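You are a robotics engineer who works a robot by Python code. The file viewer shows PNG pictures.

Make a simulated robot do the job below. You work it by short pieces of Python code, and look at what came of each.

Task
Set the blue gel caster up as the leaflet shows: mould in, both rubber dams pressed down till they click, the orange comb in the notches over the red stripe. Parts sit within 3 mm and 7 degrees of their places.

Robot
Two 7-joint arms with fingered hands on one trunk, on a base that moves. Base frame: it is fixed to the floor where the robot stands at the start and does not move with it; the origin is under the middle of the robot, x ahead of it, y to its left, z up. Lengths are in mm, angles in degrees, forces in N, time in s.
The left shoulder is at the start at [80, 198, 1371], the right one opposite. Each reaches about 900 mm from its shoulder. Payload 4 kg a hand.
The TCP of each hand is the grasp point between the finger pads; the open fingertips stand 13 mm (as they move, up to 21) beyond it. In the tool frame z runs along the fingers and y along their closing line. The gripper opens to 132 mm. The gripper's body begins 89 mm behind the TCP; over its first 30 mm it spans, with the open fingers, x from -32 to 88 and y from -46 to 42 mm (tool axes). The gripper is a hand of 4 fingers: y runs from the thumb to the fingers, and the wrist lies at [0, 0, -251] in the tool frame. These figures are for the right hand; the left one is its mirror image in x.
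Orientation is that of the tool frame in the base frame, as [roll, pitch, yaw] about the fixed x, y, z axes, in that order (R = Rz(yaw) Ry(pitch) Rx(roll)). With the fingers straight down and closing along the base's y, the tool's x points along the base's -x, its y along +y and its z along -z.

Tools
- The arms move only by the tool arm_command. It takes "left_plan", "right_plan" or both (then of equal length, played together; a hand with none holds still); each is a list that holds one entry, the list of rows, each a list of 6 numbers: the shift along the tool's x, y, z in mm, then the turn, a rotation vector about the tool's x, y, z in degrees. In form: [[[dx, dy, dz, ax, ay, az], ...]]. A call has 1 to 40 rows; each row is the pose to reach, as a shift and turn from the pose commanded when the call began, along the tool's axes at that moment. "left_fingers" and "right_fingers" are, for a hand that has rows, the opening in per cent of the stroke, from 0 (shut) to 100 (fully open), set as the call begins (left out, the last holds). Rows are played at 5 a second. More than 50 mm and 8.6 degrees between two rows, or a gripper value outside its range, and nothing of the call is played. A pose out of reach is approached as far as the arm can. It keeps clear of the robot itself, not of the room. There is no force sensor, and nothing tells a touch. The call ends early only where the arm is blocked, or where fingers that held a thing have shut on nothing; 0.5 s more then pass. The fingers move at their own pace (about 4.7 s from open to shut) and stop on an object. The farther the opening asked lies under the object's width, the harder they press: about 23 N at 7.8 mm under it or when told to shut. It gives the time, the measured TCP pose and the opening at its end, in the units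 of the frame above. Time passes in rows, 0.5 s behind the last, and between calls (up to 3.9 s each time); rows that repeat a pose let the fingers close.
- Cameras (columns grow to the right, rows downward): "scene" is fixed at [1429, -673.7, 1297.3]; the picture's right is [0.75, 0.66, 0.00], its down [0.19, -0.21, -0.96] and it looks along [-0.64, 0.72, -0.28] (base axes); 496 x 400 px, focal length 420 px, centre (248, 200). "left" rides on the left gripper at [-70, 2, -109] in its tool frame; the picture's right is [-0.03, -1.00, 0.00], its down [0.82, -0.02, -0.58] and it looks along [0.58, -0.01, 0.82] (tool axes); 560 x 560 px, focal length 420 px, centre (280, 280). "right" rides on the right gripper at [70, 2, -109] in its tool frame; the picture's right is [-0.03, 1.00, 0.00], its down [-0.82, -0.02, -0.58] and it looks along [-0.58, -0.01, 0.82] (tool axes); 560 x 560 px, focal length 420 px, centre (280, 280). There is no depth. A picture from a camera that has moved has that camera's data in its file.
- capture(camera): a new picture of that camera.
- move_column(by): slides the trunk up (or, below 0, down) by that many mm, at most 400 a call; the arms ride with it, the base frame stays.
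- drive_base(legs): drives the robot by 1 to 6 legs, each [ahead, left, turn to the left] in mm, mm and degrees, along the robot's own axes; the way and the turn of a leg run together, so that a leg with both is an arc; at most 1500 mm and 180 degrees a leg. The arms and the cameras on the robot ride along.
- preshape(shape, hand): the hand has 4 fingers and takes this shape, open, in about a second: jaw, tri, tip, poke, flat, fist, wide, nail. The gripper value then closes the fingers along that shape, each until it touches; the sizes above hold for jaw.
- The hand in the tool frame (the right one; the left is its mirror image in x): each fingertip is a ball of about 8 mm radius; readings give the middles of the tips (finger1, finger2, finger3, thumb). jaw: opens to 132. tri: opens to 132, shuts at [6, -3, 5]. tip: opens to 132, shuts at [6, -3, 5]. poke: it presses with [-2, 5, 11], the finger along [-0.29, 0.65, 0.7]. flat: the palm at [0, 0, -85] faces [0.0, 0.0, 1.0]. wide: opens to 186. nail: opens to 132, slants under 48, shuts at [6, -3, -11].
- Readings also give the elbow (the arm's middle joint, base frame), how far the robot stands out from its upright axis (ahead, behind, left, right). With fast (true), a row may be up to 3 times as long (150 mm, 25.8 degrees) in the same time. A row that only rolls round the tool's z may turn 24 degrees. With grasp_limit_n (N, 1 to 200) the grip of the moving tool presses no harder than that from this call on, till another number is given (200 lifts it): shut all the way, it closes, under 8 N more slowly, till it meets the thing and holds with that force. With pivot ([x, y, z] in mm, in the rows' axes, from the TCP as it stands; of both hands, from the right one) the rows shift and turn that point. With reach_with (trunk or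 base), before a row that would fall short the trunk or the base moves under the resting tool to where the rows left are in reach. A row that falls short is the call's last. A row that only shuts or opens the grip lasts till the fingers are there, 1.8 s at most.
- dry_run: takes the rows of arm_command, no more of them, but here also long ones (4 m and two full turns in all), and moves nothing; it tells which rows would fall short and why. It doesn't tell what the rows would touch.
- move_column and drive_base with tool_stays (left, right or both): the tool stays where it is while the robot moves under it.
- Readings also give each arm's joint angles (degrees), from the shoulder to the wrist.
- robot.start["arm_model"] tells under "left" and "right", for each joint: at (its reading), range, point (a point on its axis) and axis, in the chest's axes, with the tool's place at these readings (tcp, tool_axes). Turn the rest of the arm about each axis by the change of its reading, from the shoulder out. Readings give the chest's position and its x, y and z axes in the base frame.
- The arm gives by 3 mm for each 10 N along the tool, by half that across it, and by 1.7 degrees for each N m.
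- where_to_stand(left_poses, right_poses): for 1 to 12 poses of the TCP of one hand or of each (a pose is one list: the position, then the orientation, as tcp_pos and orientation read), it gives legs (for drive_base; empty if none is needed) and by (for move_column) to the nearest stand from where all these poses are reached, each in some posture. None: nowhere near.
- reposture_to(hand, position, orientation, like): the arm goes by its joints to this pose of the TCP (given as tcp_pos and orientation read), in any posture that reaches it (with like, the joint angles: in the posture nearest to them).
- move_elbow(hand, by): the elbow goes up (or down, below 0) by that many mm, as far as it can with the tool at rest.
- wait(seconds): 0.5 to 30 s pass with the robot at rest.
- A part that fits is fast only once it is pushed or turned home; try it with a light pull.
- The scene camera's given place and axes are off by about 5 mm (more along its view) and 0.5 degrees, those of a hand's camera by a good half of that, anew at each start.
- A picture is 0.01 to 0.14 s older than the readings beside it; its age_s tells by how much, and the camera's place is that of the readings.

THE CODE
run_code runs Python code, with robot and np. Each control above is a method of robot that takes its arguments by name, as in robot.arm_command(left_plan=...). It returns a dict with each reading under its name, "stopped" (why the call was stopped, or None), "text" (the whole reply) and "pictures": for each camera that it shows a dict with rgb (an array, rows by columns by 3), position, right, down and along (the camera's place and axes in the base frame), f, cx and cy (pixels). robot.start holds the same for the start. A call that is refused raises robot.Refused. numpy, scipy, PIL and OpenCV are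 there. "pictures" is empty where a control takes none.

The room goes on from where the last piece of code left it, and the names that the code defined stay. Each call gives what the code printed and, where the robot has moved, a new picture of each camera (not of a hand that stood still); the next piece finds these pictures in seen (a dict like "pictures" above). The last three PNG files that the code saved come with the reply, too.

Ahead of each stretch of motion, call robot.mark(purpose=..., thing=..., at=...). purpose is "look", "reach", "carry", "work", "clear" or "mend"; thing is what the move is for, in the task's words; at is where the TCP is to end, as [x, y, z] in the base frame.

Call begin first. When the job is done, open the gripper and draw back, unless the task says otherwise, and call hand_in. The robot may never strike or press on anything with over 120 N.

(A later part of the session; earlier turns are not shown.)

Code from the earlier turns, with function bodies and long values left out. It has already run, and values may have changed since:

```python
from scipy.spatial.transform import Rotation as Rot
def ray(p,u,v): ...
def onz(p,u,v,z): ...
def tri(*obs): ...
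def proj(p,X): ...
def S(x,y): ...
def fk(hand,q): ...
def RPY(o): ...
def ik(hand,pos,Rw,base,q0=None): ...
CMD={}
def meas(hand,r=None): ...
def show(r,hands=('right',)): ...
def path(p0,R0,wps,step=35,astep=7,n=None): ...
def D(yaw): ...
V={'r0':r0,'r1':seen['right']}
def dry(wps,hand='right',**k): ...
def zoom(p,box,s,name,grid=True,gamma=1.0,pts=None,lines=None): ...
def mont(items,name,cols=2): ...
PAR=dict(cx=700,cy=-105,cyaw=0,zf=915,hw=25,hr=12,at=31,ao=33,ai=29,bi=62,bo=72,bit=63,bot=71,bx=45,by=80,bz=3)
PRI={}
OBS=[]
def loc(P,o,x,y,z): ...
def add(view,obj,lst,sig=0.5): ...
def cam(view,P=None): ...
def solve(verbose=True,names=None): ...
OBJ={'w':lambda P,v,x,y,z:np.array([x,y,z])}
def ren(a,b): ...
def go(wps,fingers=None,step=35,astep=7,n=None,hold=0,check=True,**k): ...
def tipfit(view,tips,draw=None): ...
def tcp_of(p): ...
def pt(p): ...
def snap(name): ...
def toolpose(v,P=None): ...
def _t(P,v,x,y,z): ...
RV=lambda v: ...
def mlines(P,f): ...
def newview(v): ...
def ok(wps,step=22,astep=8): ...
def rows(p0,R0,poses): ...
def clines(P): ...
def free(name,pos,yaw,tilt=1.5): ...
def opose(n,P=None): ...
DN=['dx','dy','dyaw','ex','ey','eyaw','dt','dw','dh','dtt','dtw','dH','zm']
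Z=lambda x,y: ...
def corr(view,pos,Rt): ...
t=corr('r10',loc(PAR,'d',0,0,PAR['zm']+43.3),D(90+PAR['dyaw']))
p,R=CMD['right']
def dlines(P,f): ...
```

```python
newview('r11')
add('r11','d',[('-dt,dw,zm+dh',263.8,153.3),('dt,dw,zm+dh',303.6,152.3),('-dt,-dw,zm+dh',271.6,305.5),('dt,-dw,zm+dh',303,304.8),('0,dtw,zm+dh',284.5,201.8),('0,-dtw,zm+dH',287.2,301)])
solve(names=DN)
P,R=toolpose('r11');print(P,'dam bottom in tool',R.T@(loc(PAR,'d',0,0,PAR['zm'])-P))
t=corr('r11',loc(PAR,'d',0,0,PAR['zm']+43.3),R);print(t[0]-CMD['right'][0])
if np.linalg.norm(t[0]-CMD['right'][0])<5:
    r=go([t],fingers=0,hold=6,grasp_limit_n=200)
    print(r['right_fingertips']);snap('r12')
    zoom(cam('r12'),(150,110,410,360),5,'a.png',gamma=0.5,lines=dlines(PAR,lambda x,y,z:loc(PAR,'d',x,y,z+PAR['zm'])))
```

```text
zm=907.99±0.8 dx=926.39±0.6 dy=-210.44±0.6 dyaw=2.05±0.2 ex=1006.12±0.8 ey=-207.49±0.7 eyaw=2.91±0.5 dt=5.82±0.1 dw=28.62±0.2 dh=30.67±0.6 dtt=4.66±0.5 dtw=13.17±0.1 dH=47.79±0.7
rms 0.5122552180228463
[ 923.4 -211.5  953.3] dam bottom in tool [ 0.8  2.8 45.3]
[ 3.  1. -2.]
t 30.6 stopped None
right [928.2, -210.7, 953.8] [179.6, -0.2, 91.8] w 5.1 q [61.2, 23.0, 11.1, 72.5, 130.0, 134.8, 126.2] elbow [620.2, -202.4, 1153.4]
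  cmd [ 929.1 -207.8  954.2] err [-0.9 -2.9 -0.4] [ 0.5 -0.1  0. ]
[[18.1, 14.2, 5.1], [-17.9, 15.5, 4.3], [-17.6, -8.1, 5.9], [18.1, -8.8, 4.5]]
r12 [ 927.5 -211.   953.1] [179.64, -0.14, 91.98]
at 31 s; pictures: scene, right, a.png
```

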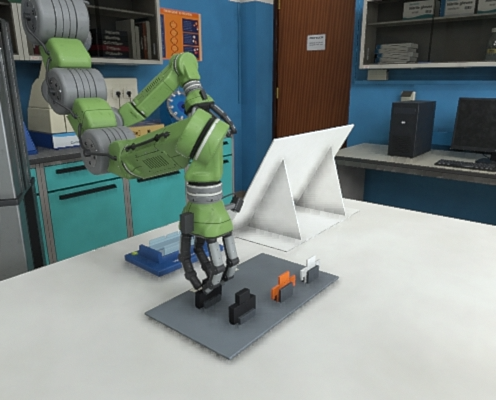

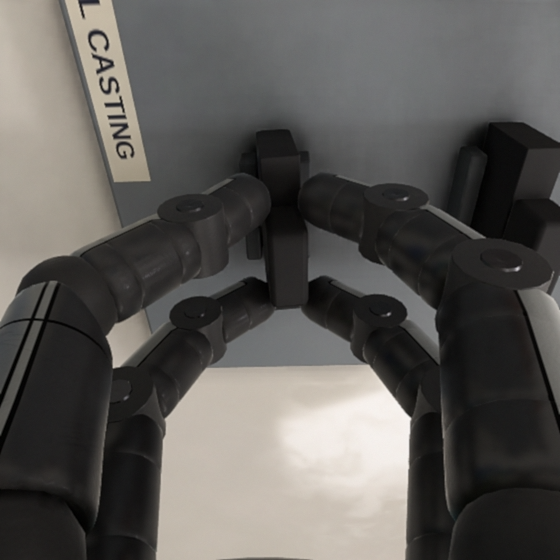

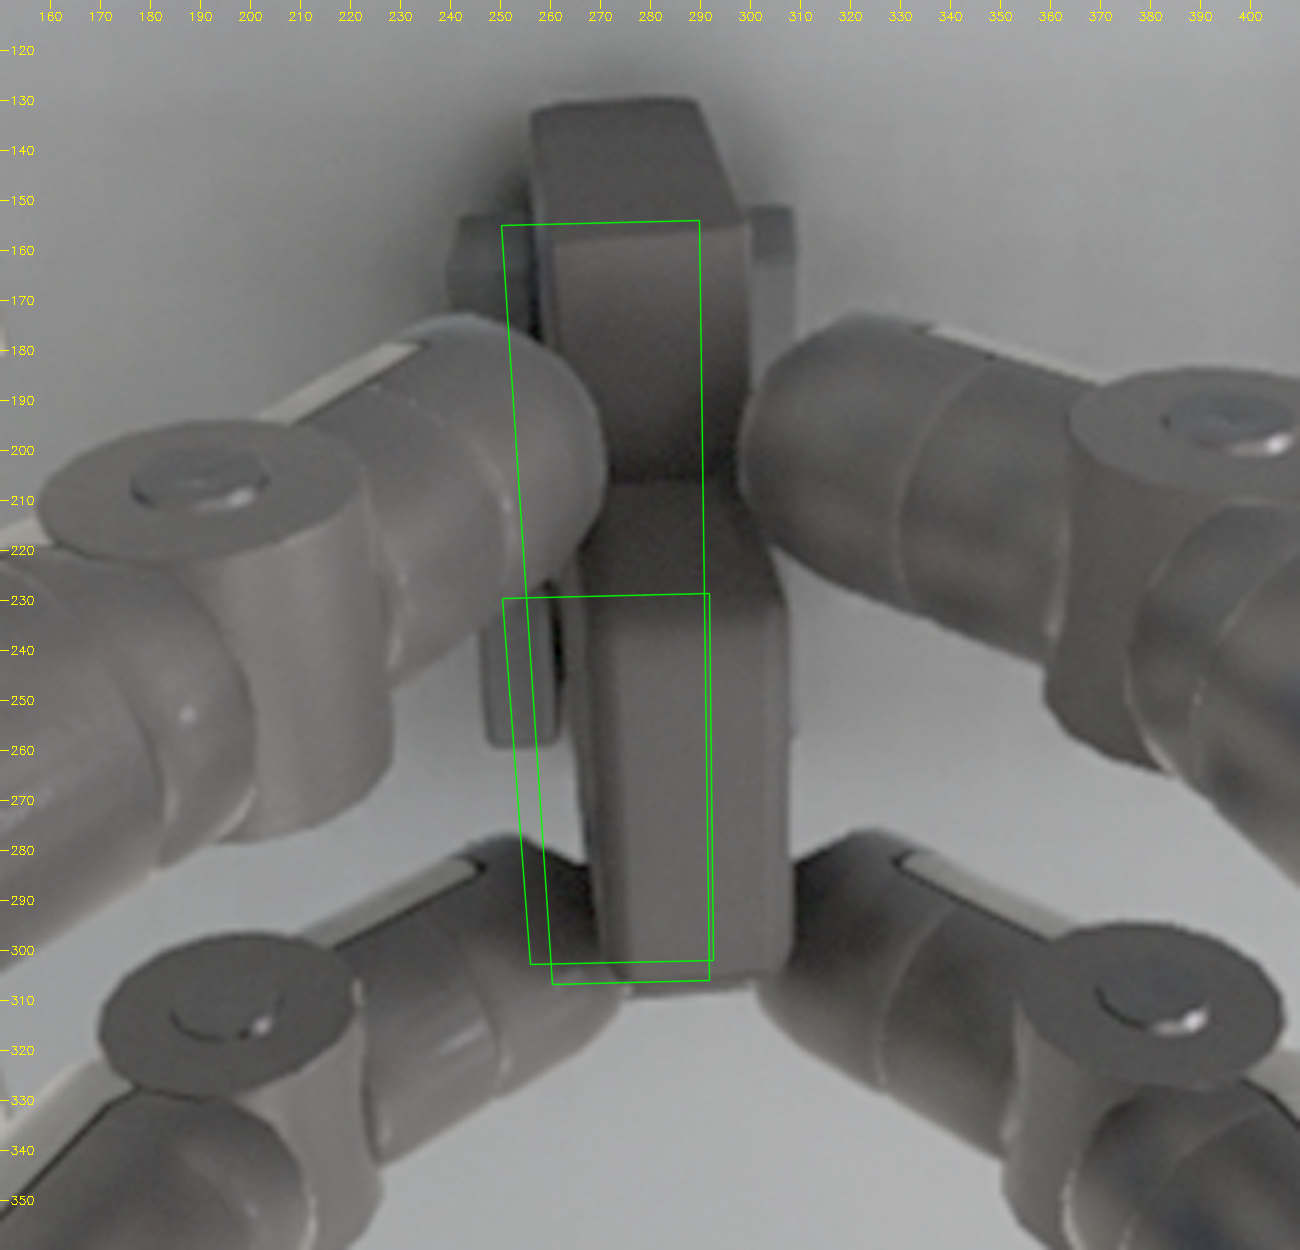

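```python
newview('r12');PAR.update(dzb=4);PRI['dzb']=(4,2)
add('r10','d',[('0,dw,zm+dzb',274,109.8)]);add('r11','d',[('0,dw,zm+dzb',282.5,126.5)])
free('da',[926,-210,908],2,6)
add('r12','da',[('-dt,dw,dh',260.6,157.8),('dt,dw,dh',300,154.8),('0,dtw,dh',283,206),('0,-dtw,dH',290,305),('0,dw,dzb',272.7,130),('0,-dw,dh',289.5,308.7)])
add('r12','da',[('0,dtw,dH',286.5,234)],1.5)
PAR.update(k1x=915,k1y=-230,k1z=920,k2x=937,k2y=-190,k2z=908)
PRI['k1z']=(919,2);PRI['k2z']=(908.5,1)
for v,a,b in (('r10',(249.2,227.5),(304.3,129.7)),('r11',(255,256.7),(316.7,148.2)),('r12',(247.5,259.6),(308.7,151))):
    add(v,'w',[('k1x,k1y,k1z',*a),('k2x,k2y,k2z',*b)])
solve(names=['dx','dy','zm','dzb','dax','day','daz','dayaw','daa','dab'])
def intool(o,v):
    P,R=toolpose(v);a,B=opose(o);print('tool',P,Rot.from_matrix(R).as_euler('xyz',degrees=True),'| obj origin in tool',R.T@(a-P),'up',np.round(np.degrees(R.T@B[:,2])[:2],1),'yaw',np.round(np.degrees(np.arctan2(*(R.T@B[:,1])[1::-1])),1))
    return R.T@(a-P),R.T@B
intool('da','r12')
print(tipfit('r12',[[18,14.5,5],[18,-8.5,5]]))
```

```text
zm=908.02±0.8 dx=926.61±0.5 dy=-210.54±0.5 dzb=3.48±0.8 dax=927.02±0.7 day=-210.26±0.7 daz=909.09±1.1 dayaw=3.73±0.4 daa=-0.05±0.4 dab=4.36±0.7
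rms 0.555597621143362
  out r12 da 0,-dtw,dH [1.6 0.1]
tool [ 926.7 -210.8  952.7] [179.7  -0.2  92. ] | obj origin in tool [ 0.4  0.1 43.7] up [0.1 4.7] yaw -1.8
[]
at 31 s; pictures: none, as the robot has not moved
```

```python
A1=loc(PAR,'c',0,-56.3,PAR['zf']);print(A1)
robot.mark(purpose="carry",thing="first rubber dam",at=[float(x) for x in A1+[0,-3,44]])
p,R=CMD['right']
r=go([(p+[-3.5,0,0],R),(p+[-3.5,0,8],R)],step=4)
print(r['right_fingertips']);snap('r13')
zoom(cam('r13'),(150,110,410,360),5,'a.png',gamma=0.5)
```

```text
[ 705.5 -164.1  917.2]
t 31.5 stopped None
right [924.2, -208.8, 960.9] [179.5, -0.3, 91.9] w 2.9 q [61.0, 21.8, 12.5, 73.8, 128.3, 137.3, 124.6] elbow [618.1, -202.8, 1153.4]
  cmd [ 925.6 -207.8  962.2] err [-1.4 -1.  -1.3] [ 0.6 -0.2  0.1]
[[17.8, 9.4, 4.2], [-17.8, 8.8, 3.0], [-17.8, -7.6, 4.0], [19.6, -3.5, 3.8]]
r13 [ 922.8 -208.1  959.5] [179.54, -0.16, 91.89]
at 32 s; pictures: scene, right, a.png
```

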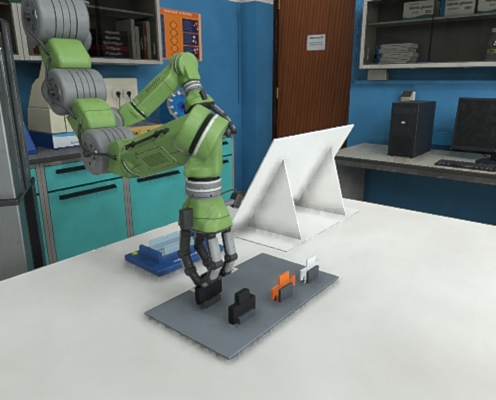

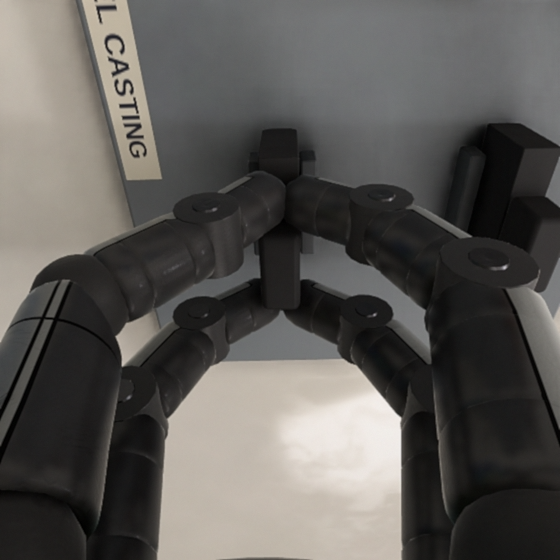

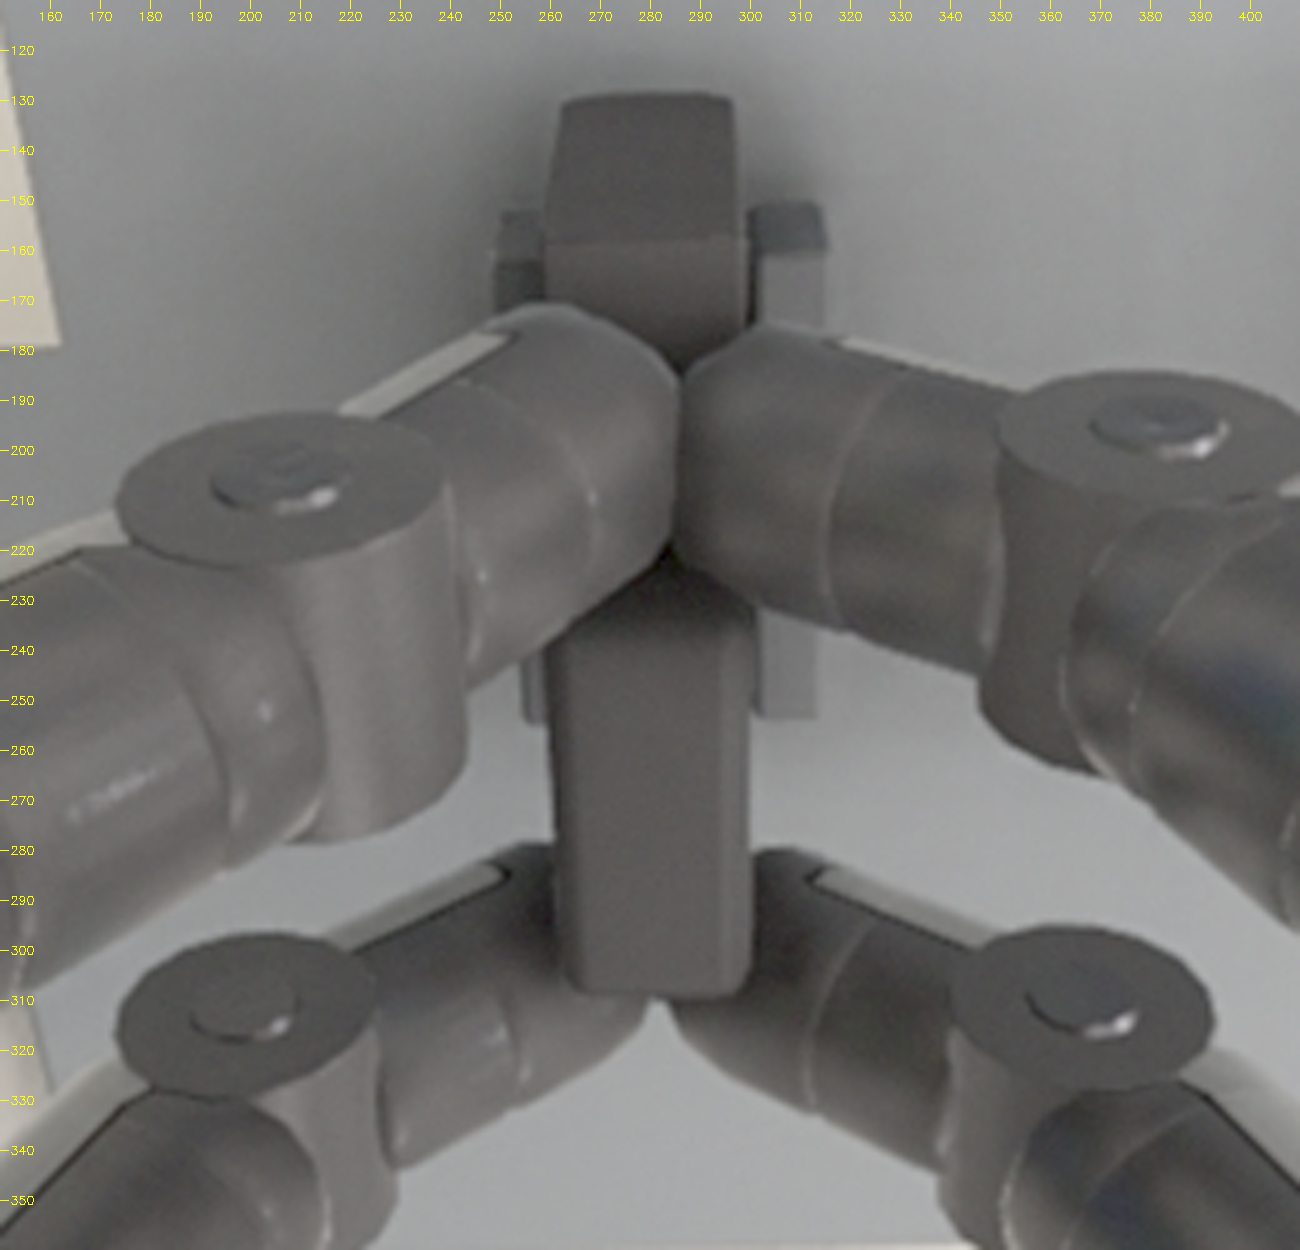

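```python
newview('r13');free('db',[923,-210,916],2,6)
add('r13','db',[('-dt,dw,dh',259,158.6),('dt,dw,dh',299.3,157.6),('0,-dtw,dH',281.5,309.3),('0,dw,dzb',279.3,128.4)])
add('r13','db',[('0,dtw,dH',279.5,235)],1.5)
add('r13','w',[('k1x,k1y,k1z',255,254.8),('k2x,k2y,k2z',314,150.2)])
solve(names=['dx','dy','zm','dzb','dbx','dby','dbz','dbyaw','dba','dbb']);intool('db','r13')
def scam(name): return dict(cam('s'),rgb=V['S'+name]['rgb'])
def dfull(P,f):
    L=dlines(P,f)
    for s in (1,-1):
        for t in (1,-1): L.append((f(s*P['dt'],t*P['dw'],P['dzb']),f(s*P['dt'],t*P['dw'],P['dh'])))
    return L
mont([(scam('r13'),(185,265,235,320),14,dict(gamma=0.5)),(scam('r13'),(185,265,235,320),14,dict(gamma=0.5,lines=dfull(PAR,lambda *x:OBJ['db'](PAR,0,*x))))],'a.png')
```

```text
zm=908.03±0.8 dx=926.38±0.5 dy=-210.40±0.5 dzb=3.41±0.8 dbx=925.28±0.6 dby=-206.84±0.7 dbz=918.27±1.2 dbyaw=1.52±0.4 dba=1.29±0.5 dbb=-0.40±0.4
rms 0.5491663116288847
  out r12 da 0,-dtw,dH [1.6 0.1]
tool [ 923.7 -208.6  959.6] [179.5  -0.1  91.9] | obj origin in tool [ 1.6  1.3 41.3] up [-1.1  0.1] yaw 0.4
at 32 s; pictures: a.png
```

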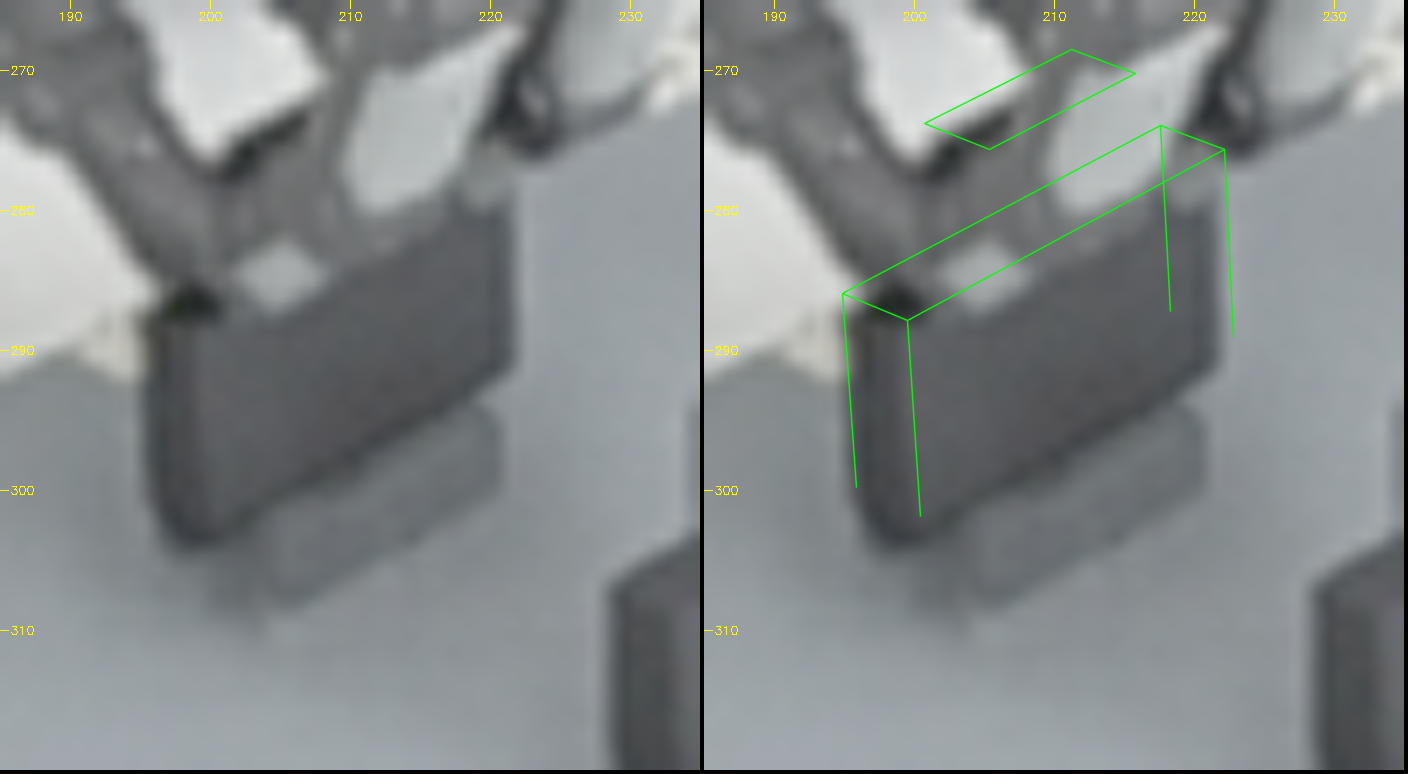

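```python
p,R=CMD['right']
r=go([(p+[0,0,18],R),([900,-204,1001],D(102)),([810,-188,1002],D(150)),([745,-173,1000],D(176)),([708,-165,995],RV([-0.2,0,0])@D(179.6))],step=22,astep=7.5)
print(r['right_fingertips']);snap('r14')
zoom(cam('r14'),(200,80,400,360),5,'a.png',gamma=0.5)
zoom(cam('r14'),(150,40,560,400),3,'b.png',gamma=0.5,lines=clines(PAR)+mlines(PAR,lambda *x:OBJ['ms'](PAR,0,*x)))
```

```text
t 35.3 stopped None
right [704.9, -166.0, 997.2] [-179.8, -0.3, 179.7] w 1.4 q [53.1, -38.9, 58.0, 96.2, 113.5, 155.4, 30.1] elbow [415.1, -198.5, 1149.2]
  cmd [ 708. -165.  995.] err [-3.1 -1.   2.2] [0.  0.3 0.1]
[[17.8, 8.9, 3.2], [-18.3, 3.7, 1.0], [-18.4, -5.7, 4.4], [19.7, -1.8, 3.1]]
r14 [ 706.7 -166.7  994.8] [-179.98, -0.37, 179.63]
at 35 s; pictures: scene, right, a.png, b.png
```

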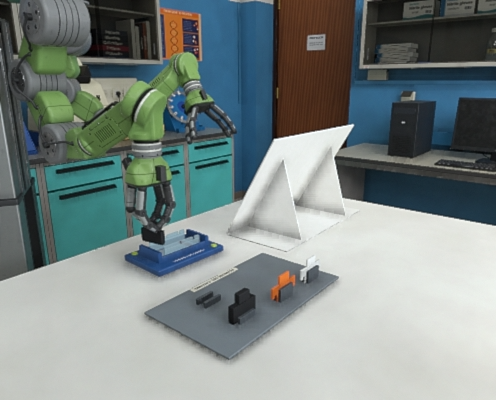

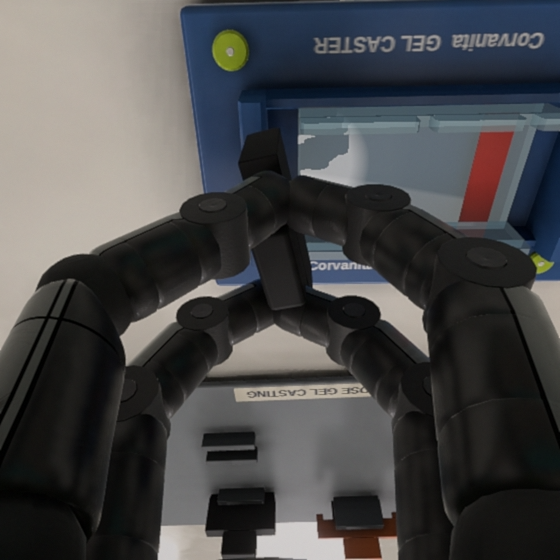

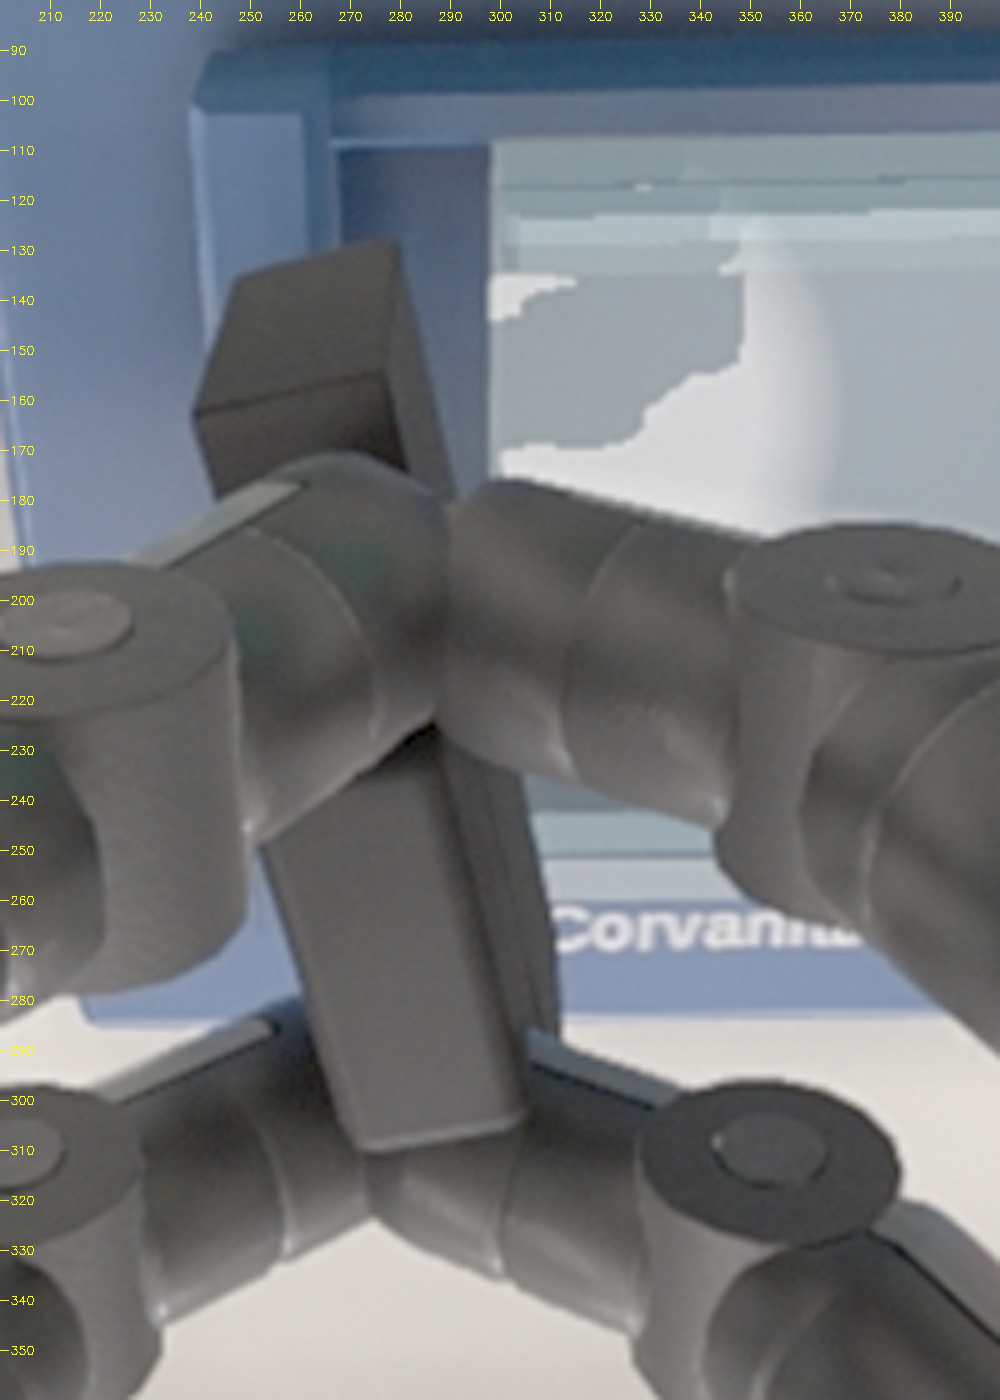

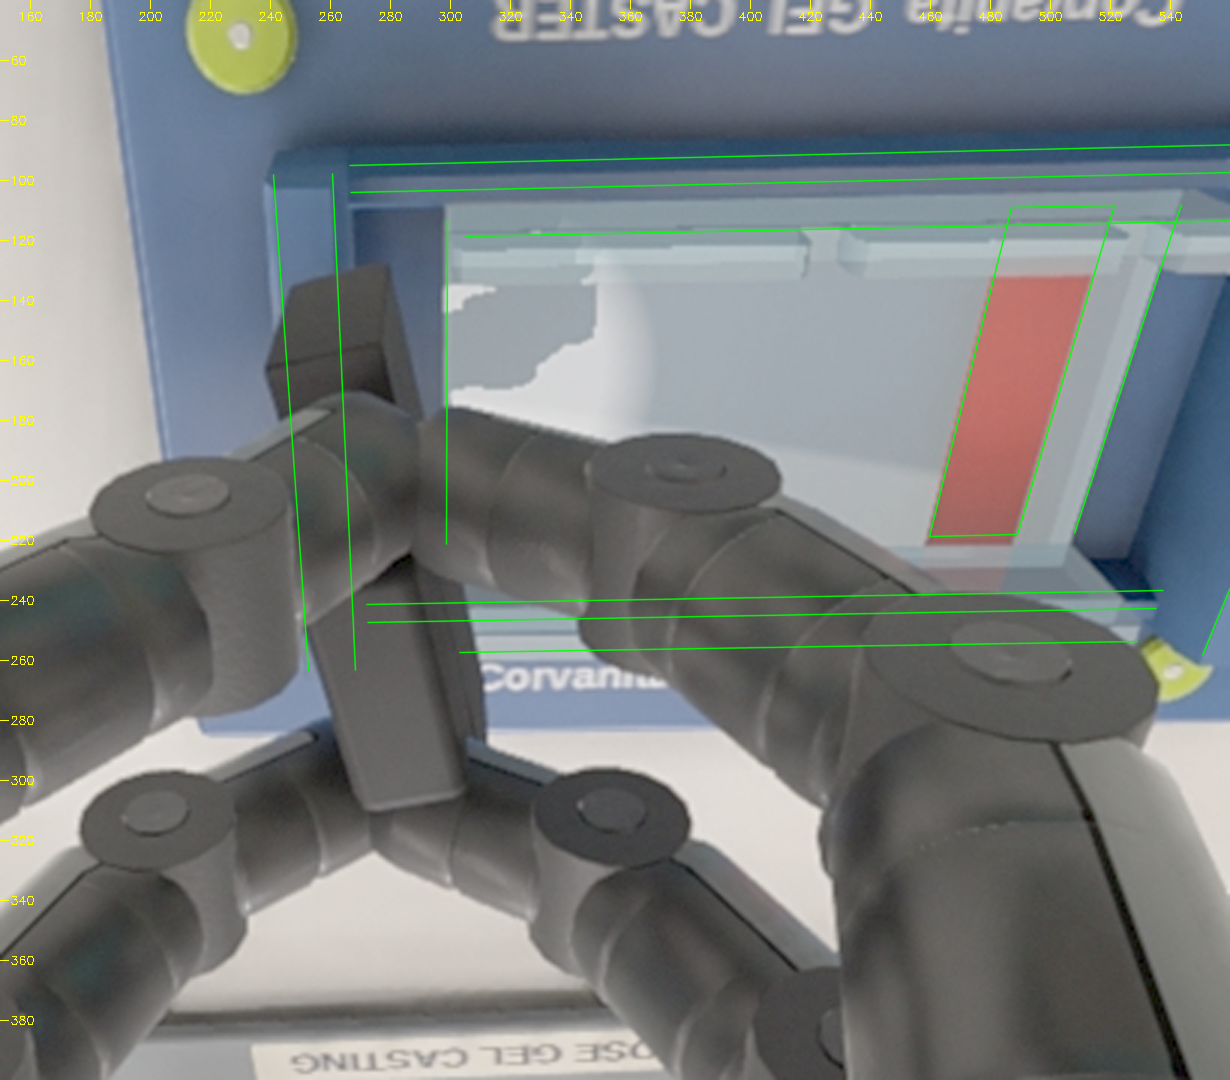

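```python
newview('r14');free('dc',[706,-165,952],78,8)
add('r14','dc',[('-dt,dw,dh',238.4,162.6),('dt,dw,dh',277.4,154.4),('0,-dtw,dH',287.5,307.8),('0,dw,dzb',263,131)])
add('r14','dc',[('0,dtw,dH',269.5,236.5)],1.5)
add('r14','c',[('-bx,-by,zf+bz',230,51.7),('-at,-bot,zf+hw',238.3,103),('-ao,-bi,zf+hr',265.5,99),('bx,by,zf+bz',540.5,264)])
add('r14','ms',[('-mi,ys2,mf',458,221.8),('-mi,ys1,mf',487.5,221.3)])
solve(names=['cx','cy','zf','msy','dcx','dcy','dcz','dcyaw','dca','dcb']);intool('dc','r14')
snap('r14b');print(np.abs(V['r14b']['rgb'][120:320,230:320].astype(float)-V['r14']['rgb'][120:320,230:320]).mean())
mont([(scam('r14'),(128,205,188,275),12,dict(gamma=0.5)),(scam('r14'),(128,205,188,275),12,dict(gamma=0.5,lines=clines(PAR)+dfull(PAR,lambda *x:OBJ['dc'](PAR,0,*x))))],'a.png')
zoom(dict(cam('r14'),rgb=V['r14b']['rgb']),(200,80,400,360),4,'b.png',gamma=0.5,lines=dfull(PAR,lambda *x:OBJ['dc'](PAR,0,*x)))
```

```text
cx=706.28±0.4 cy=-107.87±0.3 zf=917.08±0.7 msy=-107.40±0.4 dcx=703.72±0.6 dcy=-164.77±0.5 dcz=953.74±1.2 dcyaw=100.69±0.4 dca=0.94±0.4 dcb=0.35±0.5
rms 0.5721256919181644
  out r12 da 0,-dtw,dH [1.6 0.1]
  out r14 c -at,-bot,zf+hw [ 1.4 -0.1]
tool [ 705.4 -166.2  994.8] [-180.    -0.4  179.7] | obj origin in tool [ 1.3  1.5 41.1] up [ 0.1 -1. ] yaw -11.0
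r14b [ 706.7 -166.7  994.8] [-179.98, -0.37, 179.63]
1.1711296296296296
at 35 s; pictures: a.png, b.png
```

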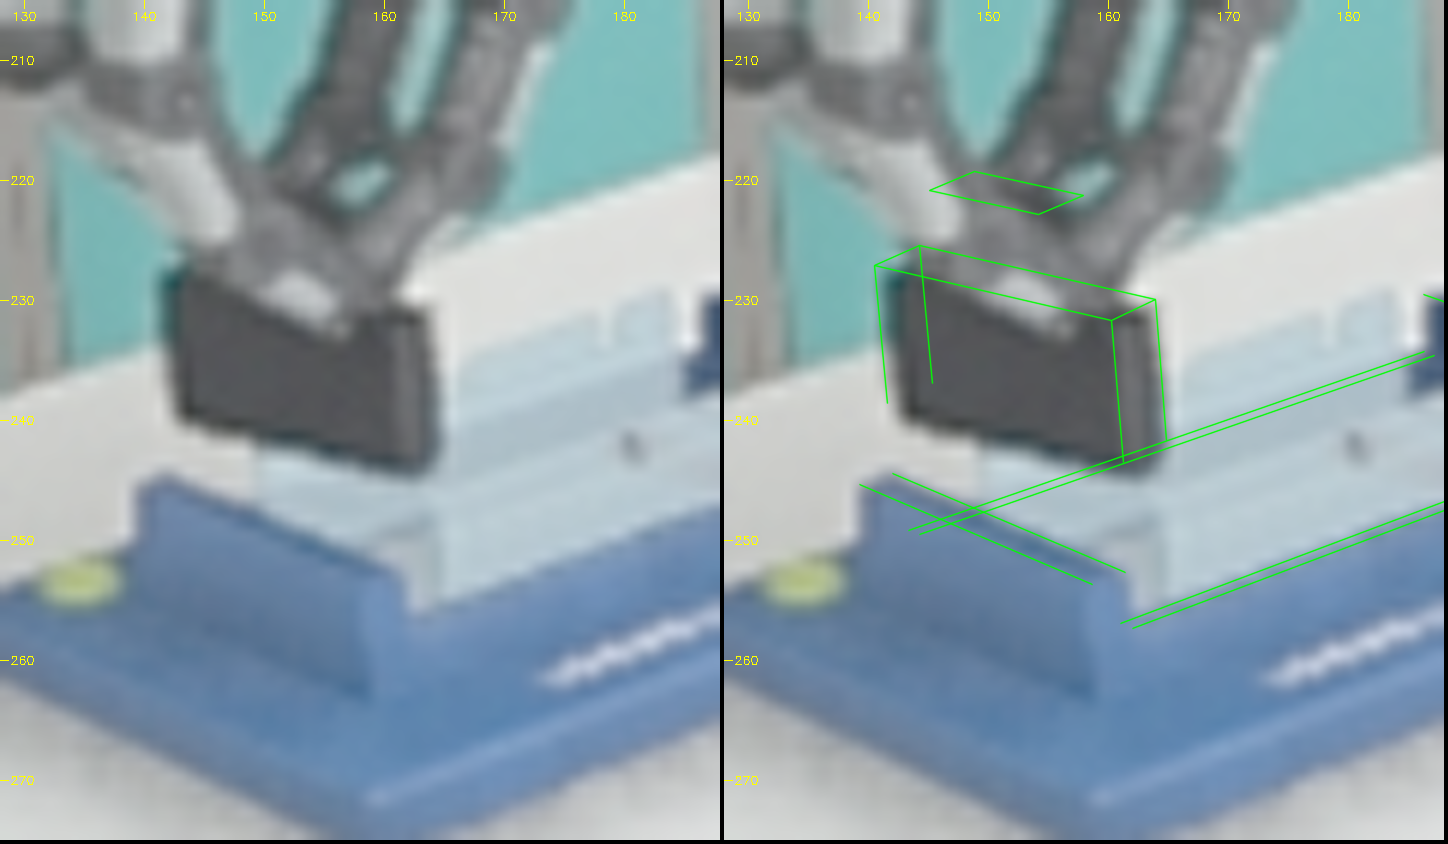

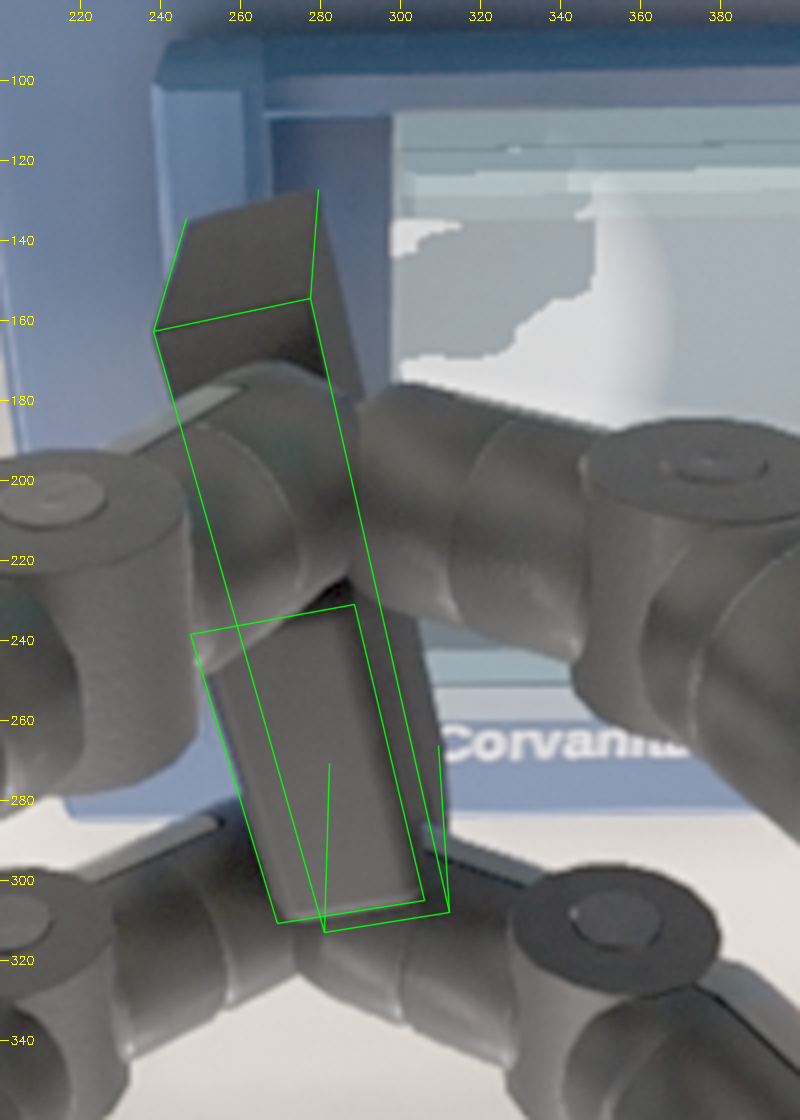

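```python
add('s','dc',[('-dt,dw,dh',141.2,227.6),('dt,-dw,dh',163.8,230.8)],0.35)
solve(names=['cx','cy','zf','msy','dcx','dcy','dcz','dcyaw','dca','dcb']);a,B=intool('dc','r14')
def place(view,o,pos,yaw):
    P,R=toolpose(view);a,B=opose(o);Q=RPY([0,0,yaw])@B.T
    return corr(view,np.array(pos)+Q@(P-a),Q@R)
t=place('r14','dc',loc(PAR,'c',0,-56.1,PAR['zf']+31),90+PAR['cyaw']);print(t[0]-CMD['right'][0])
r=go([t],astep=4)
print(r['right_fingertips']);snap('r15')
zoom(cam('r15'),(190,30,400,330),5,'a.png',gamma=0.5)
zoom(cam('r15'),(420,70,560,290),5,'b.png',gamma=0.6)
zoom(scam('r15'),(128,205,188,275),12,'c.png',gamma=0.5)
```

```text
cx=706.19±0.4 cy=-107.85±0.3 zf=917.21±0.7 msy=-107.45±0.4 dcx=703.93±0.5 dcy=-164.81±0.5 dcz=952.92±1.0 dcyaw=100.57±0.4 dca=0.88±0.4 dcb=0.49±0.5
rms 0.5776753699187274
  out r12 da 0,-dtw,dH [1.7 0.2]
  out r14 c -at,-bot,zf+hw [ 1.4 -0.1]
tool [ 705.4 -166.2  994.5] [-180.    -0.4  179.7] | obj origin in tool [ 1.2  1.4 41.6] up [-0.1 -0.9] yaw -10.9
[ 1.2  1.3 -4.7]
t 37.0 stopped None
right [709.0, -163.2, 988.9] [-179.1, 0.2, 168.8] w 1.4 q [52.0, -36.6, 54.3, 97.1, 114.5, 153.1, 43.6] elbow [418.2, -199.2, 1147.1]
  cmd [ 709.2 -163.7  990.3] err [-0.2  0.5 -1.4] [0.2 0.3 0.3]
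[[17.8, 8.9, 3.2], [-18.3, 3.7, 1.0], [-18.4, -5.7, 4.4], [19.7, -1.8, 3.1]]
r15 [ 709.7 -165.9  988.3] [-179.01, 0.3, 168.76]
at 37 s; pictures: scene, right, a.png, b.png, c.png
```

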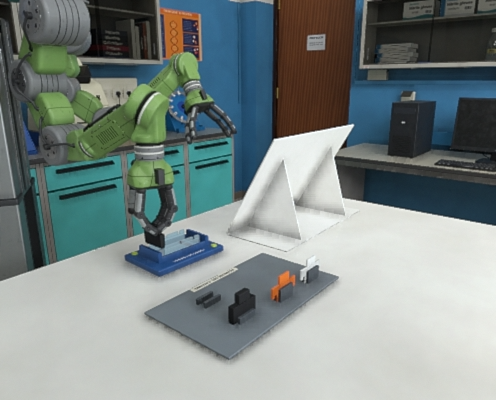

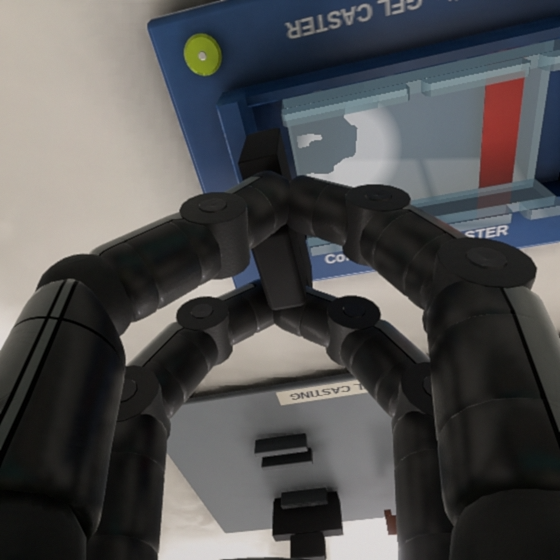

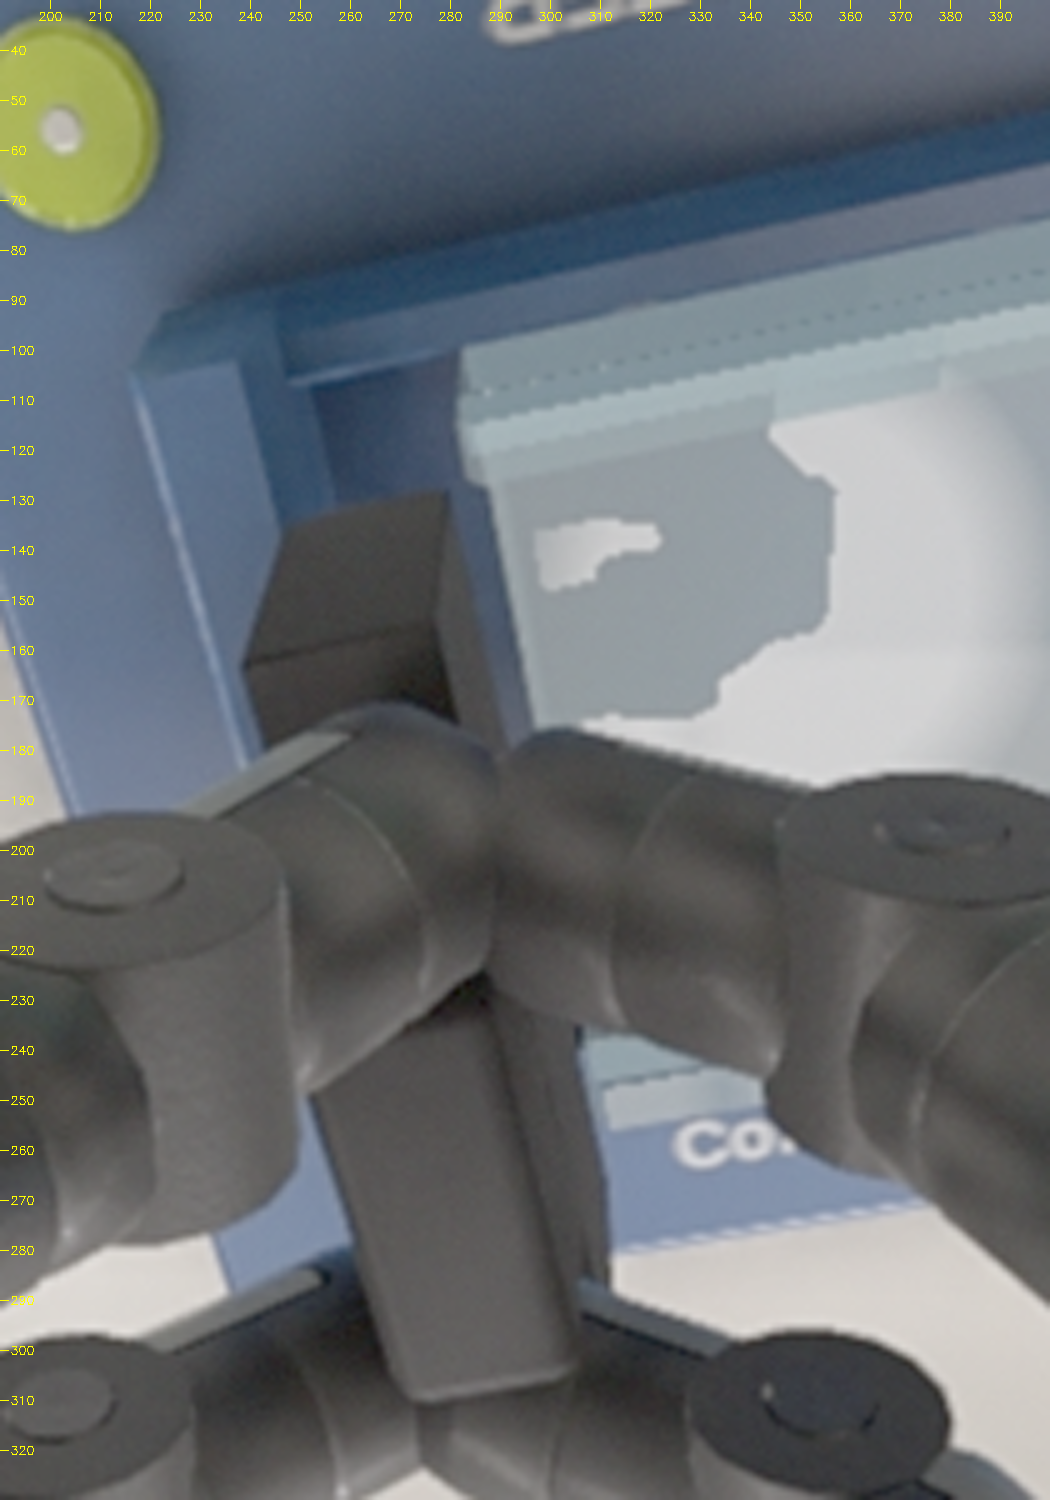

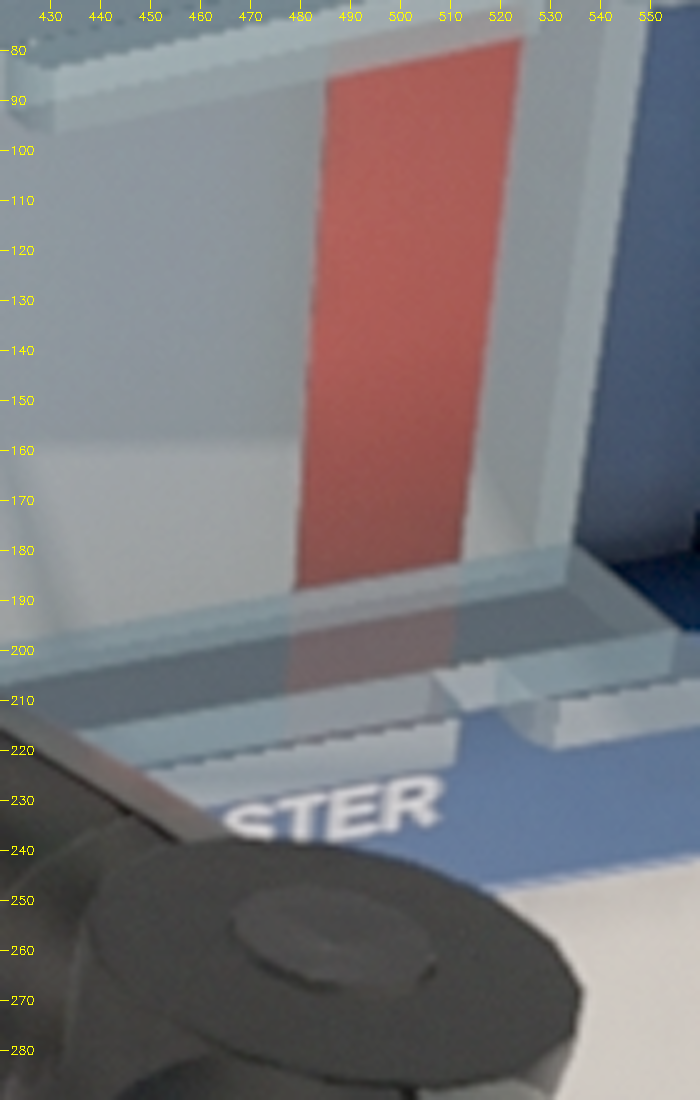

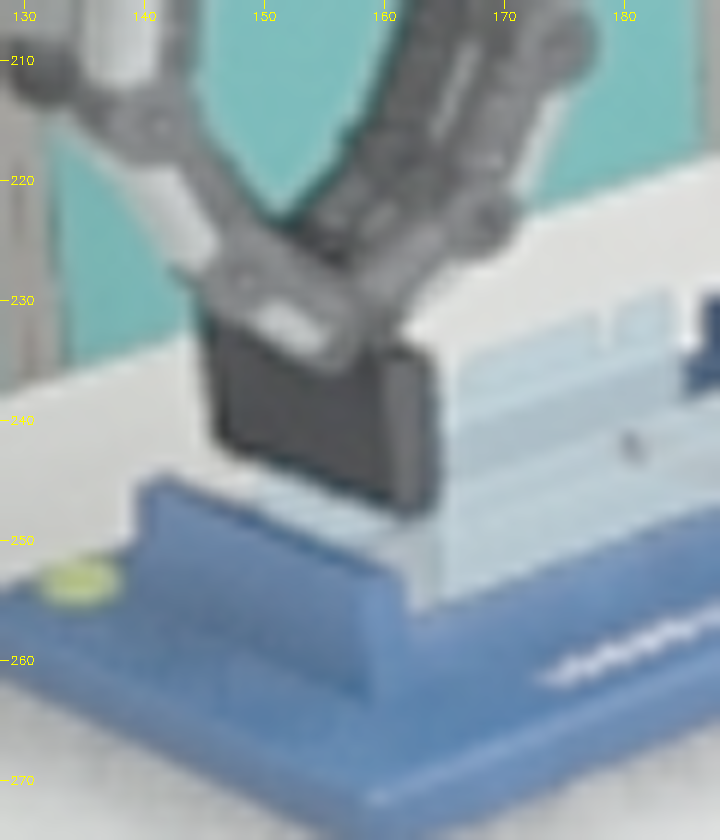

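```python
newview('r15');free('dd',[706,-164,948],89,8)
add('r15','dd',[('-dt,dw,dh',238.4,162.6),('dt,dw,dh',277.4,154.4),('0,-dtw,dH',287.5,307.8),('0,dw,dzb',263,131)])
add('r15','dd',[('0,dtw,dH',269.5,236.5)],1.5)
add('s','dd',[('dt,-dw,dh',163.8,234)],0.35)
add('r15','c',[('-bx,-by,zf+bz',202.2,56),('-at,-bot,zf+hw',216.6,106.5),('-at,-bit,zf+hw',237.4,102),('-ai,-bi,zf+hr',247.5,106.6)])
add('r15','ms',[('-mi,ys2,mf',479,188.6),('-mi,ys1,mf',512,182.6),('-mw,mlt,mh',311.7,256.2),('-mw,yn+nwt,mh',511.2,222.7),('-mw,yn-nwt,mh',530.7,219.9)])
solve(names=['cx','cy','zf','cyaw','msx','msy','ddx','ddy','ddz','ddyaw','dda','ddb']);intool('dd','r15')
t=place('r15','dd',loc(PAR,'c',0,-56.1,PAR['zf']+29),90+PAR['cyaw']);print(t[0]-CMD['right'][0],Rot.from_matrix(t[1]@CMD['right'][1].T).as_rotvec(degrees=True))
if np.abs(t[0]-CMD['right'][0]).max()<3:
    r=go([t,(t[0]+[0,0,-14],t[1])],step=3.5)
    print(r['right_fingertips']);snap('r16')
    zoom(cam('r16'),(170,30,400,330),4,'a.png',gamma=0.5)
    zoom(cam('r16'),(420,70,560,290),5,'b.png',gamma=0.6)
    zoom(scam('r16'),(128,205,188,275),12,'c.png',gamma=0.5)
```

```text
cx=706.32±0.4 cy=-107.91±0.3 cyaw=-0.52±0.1 zf=917.20±0.7 msx=705.92±0.4 msy=-107.63±0.3 ddx=707.64±0.5 ddy=-164.06±0.5 ddz=947.38±1.0 ddyaw=89.80±0.4 dda=-0.06±0.5 ddb=-0.19±0.5
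rms 0.5796873503557377
  out r12 da 0,-dtw,dH [1.7 0.2]
  out r14 c -at,-bot,zf+hw [ 1.3 -0.1]
tool [ 708.6 -165.   988.7] [-179.1    0.2  168.8] | obj origin in tool [ 1.3  1.4 41.3] up [-0.  -0.9] yaw -11.0
[-1.7  0.  -1.2] [ 0.1  0.2 -0.3]
t 38.4 stopped None
right [707.1, -163.4, 974.5] [-179.1, 0.2, 168.4] w 1.4 q [51.8, -35.5, 50.2, 98.1, 118.5, 148.2, 48.4] elbow [411.4, -199.0, 1142.8]
  cmd [ 707.5 -163.7  975.1] err [-0.4  0.3 -0.6] [0.2 0.1 0.2]
[[17.8, 8.9, 3.2], [-18.3, 3.7, 1.0], [-18.4, -5.7, 4.4], [19.7, -1.8, 3.1]]
r16 [ 707.2 -163.9  973. ] [-178.88, 0.26, 168.42]
at 38 s; pictures: scene, right, a.png, b.png, c.png
```

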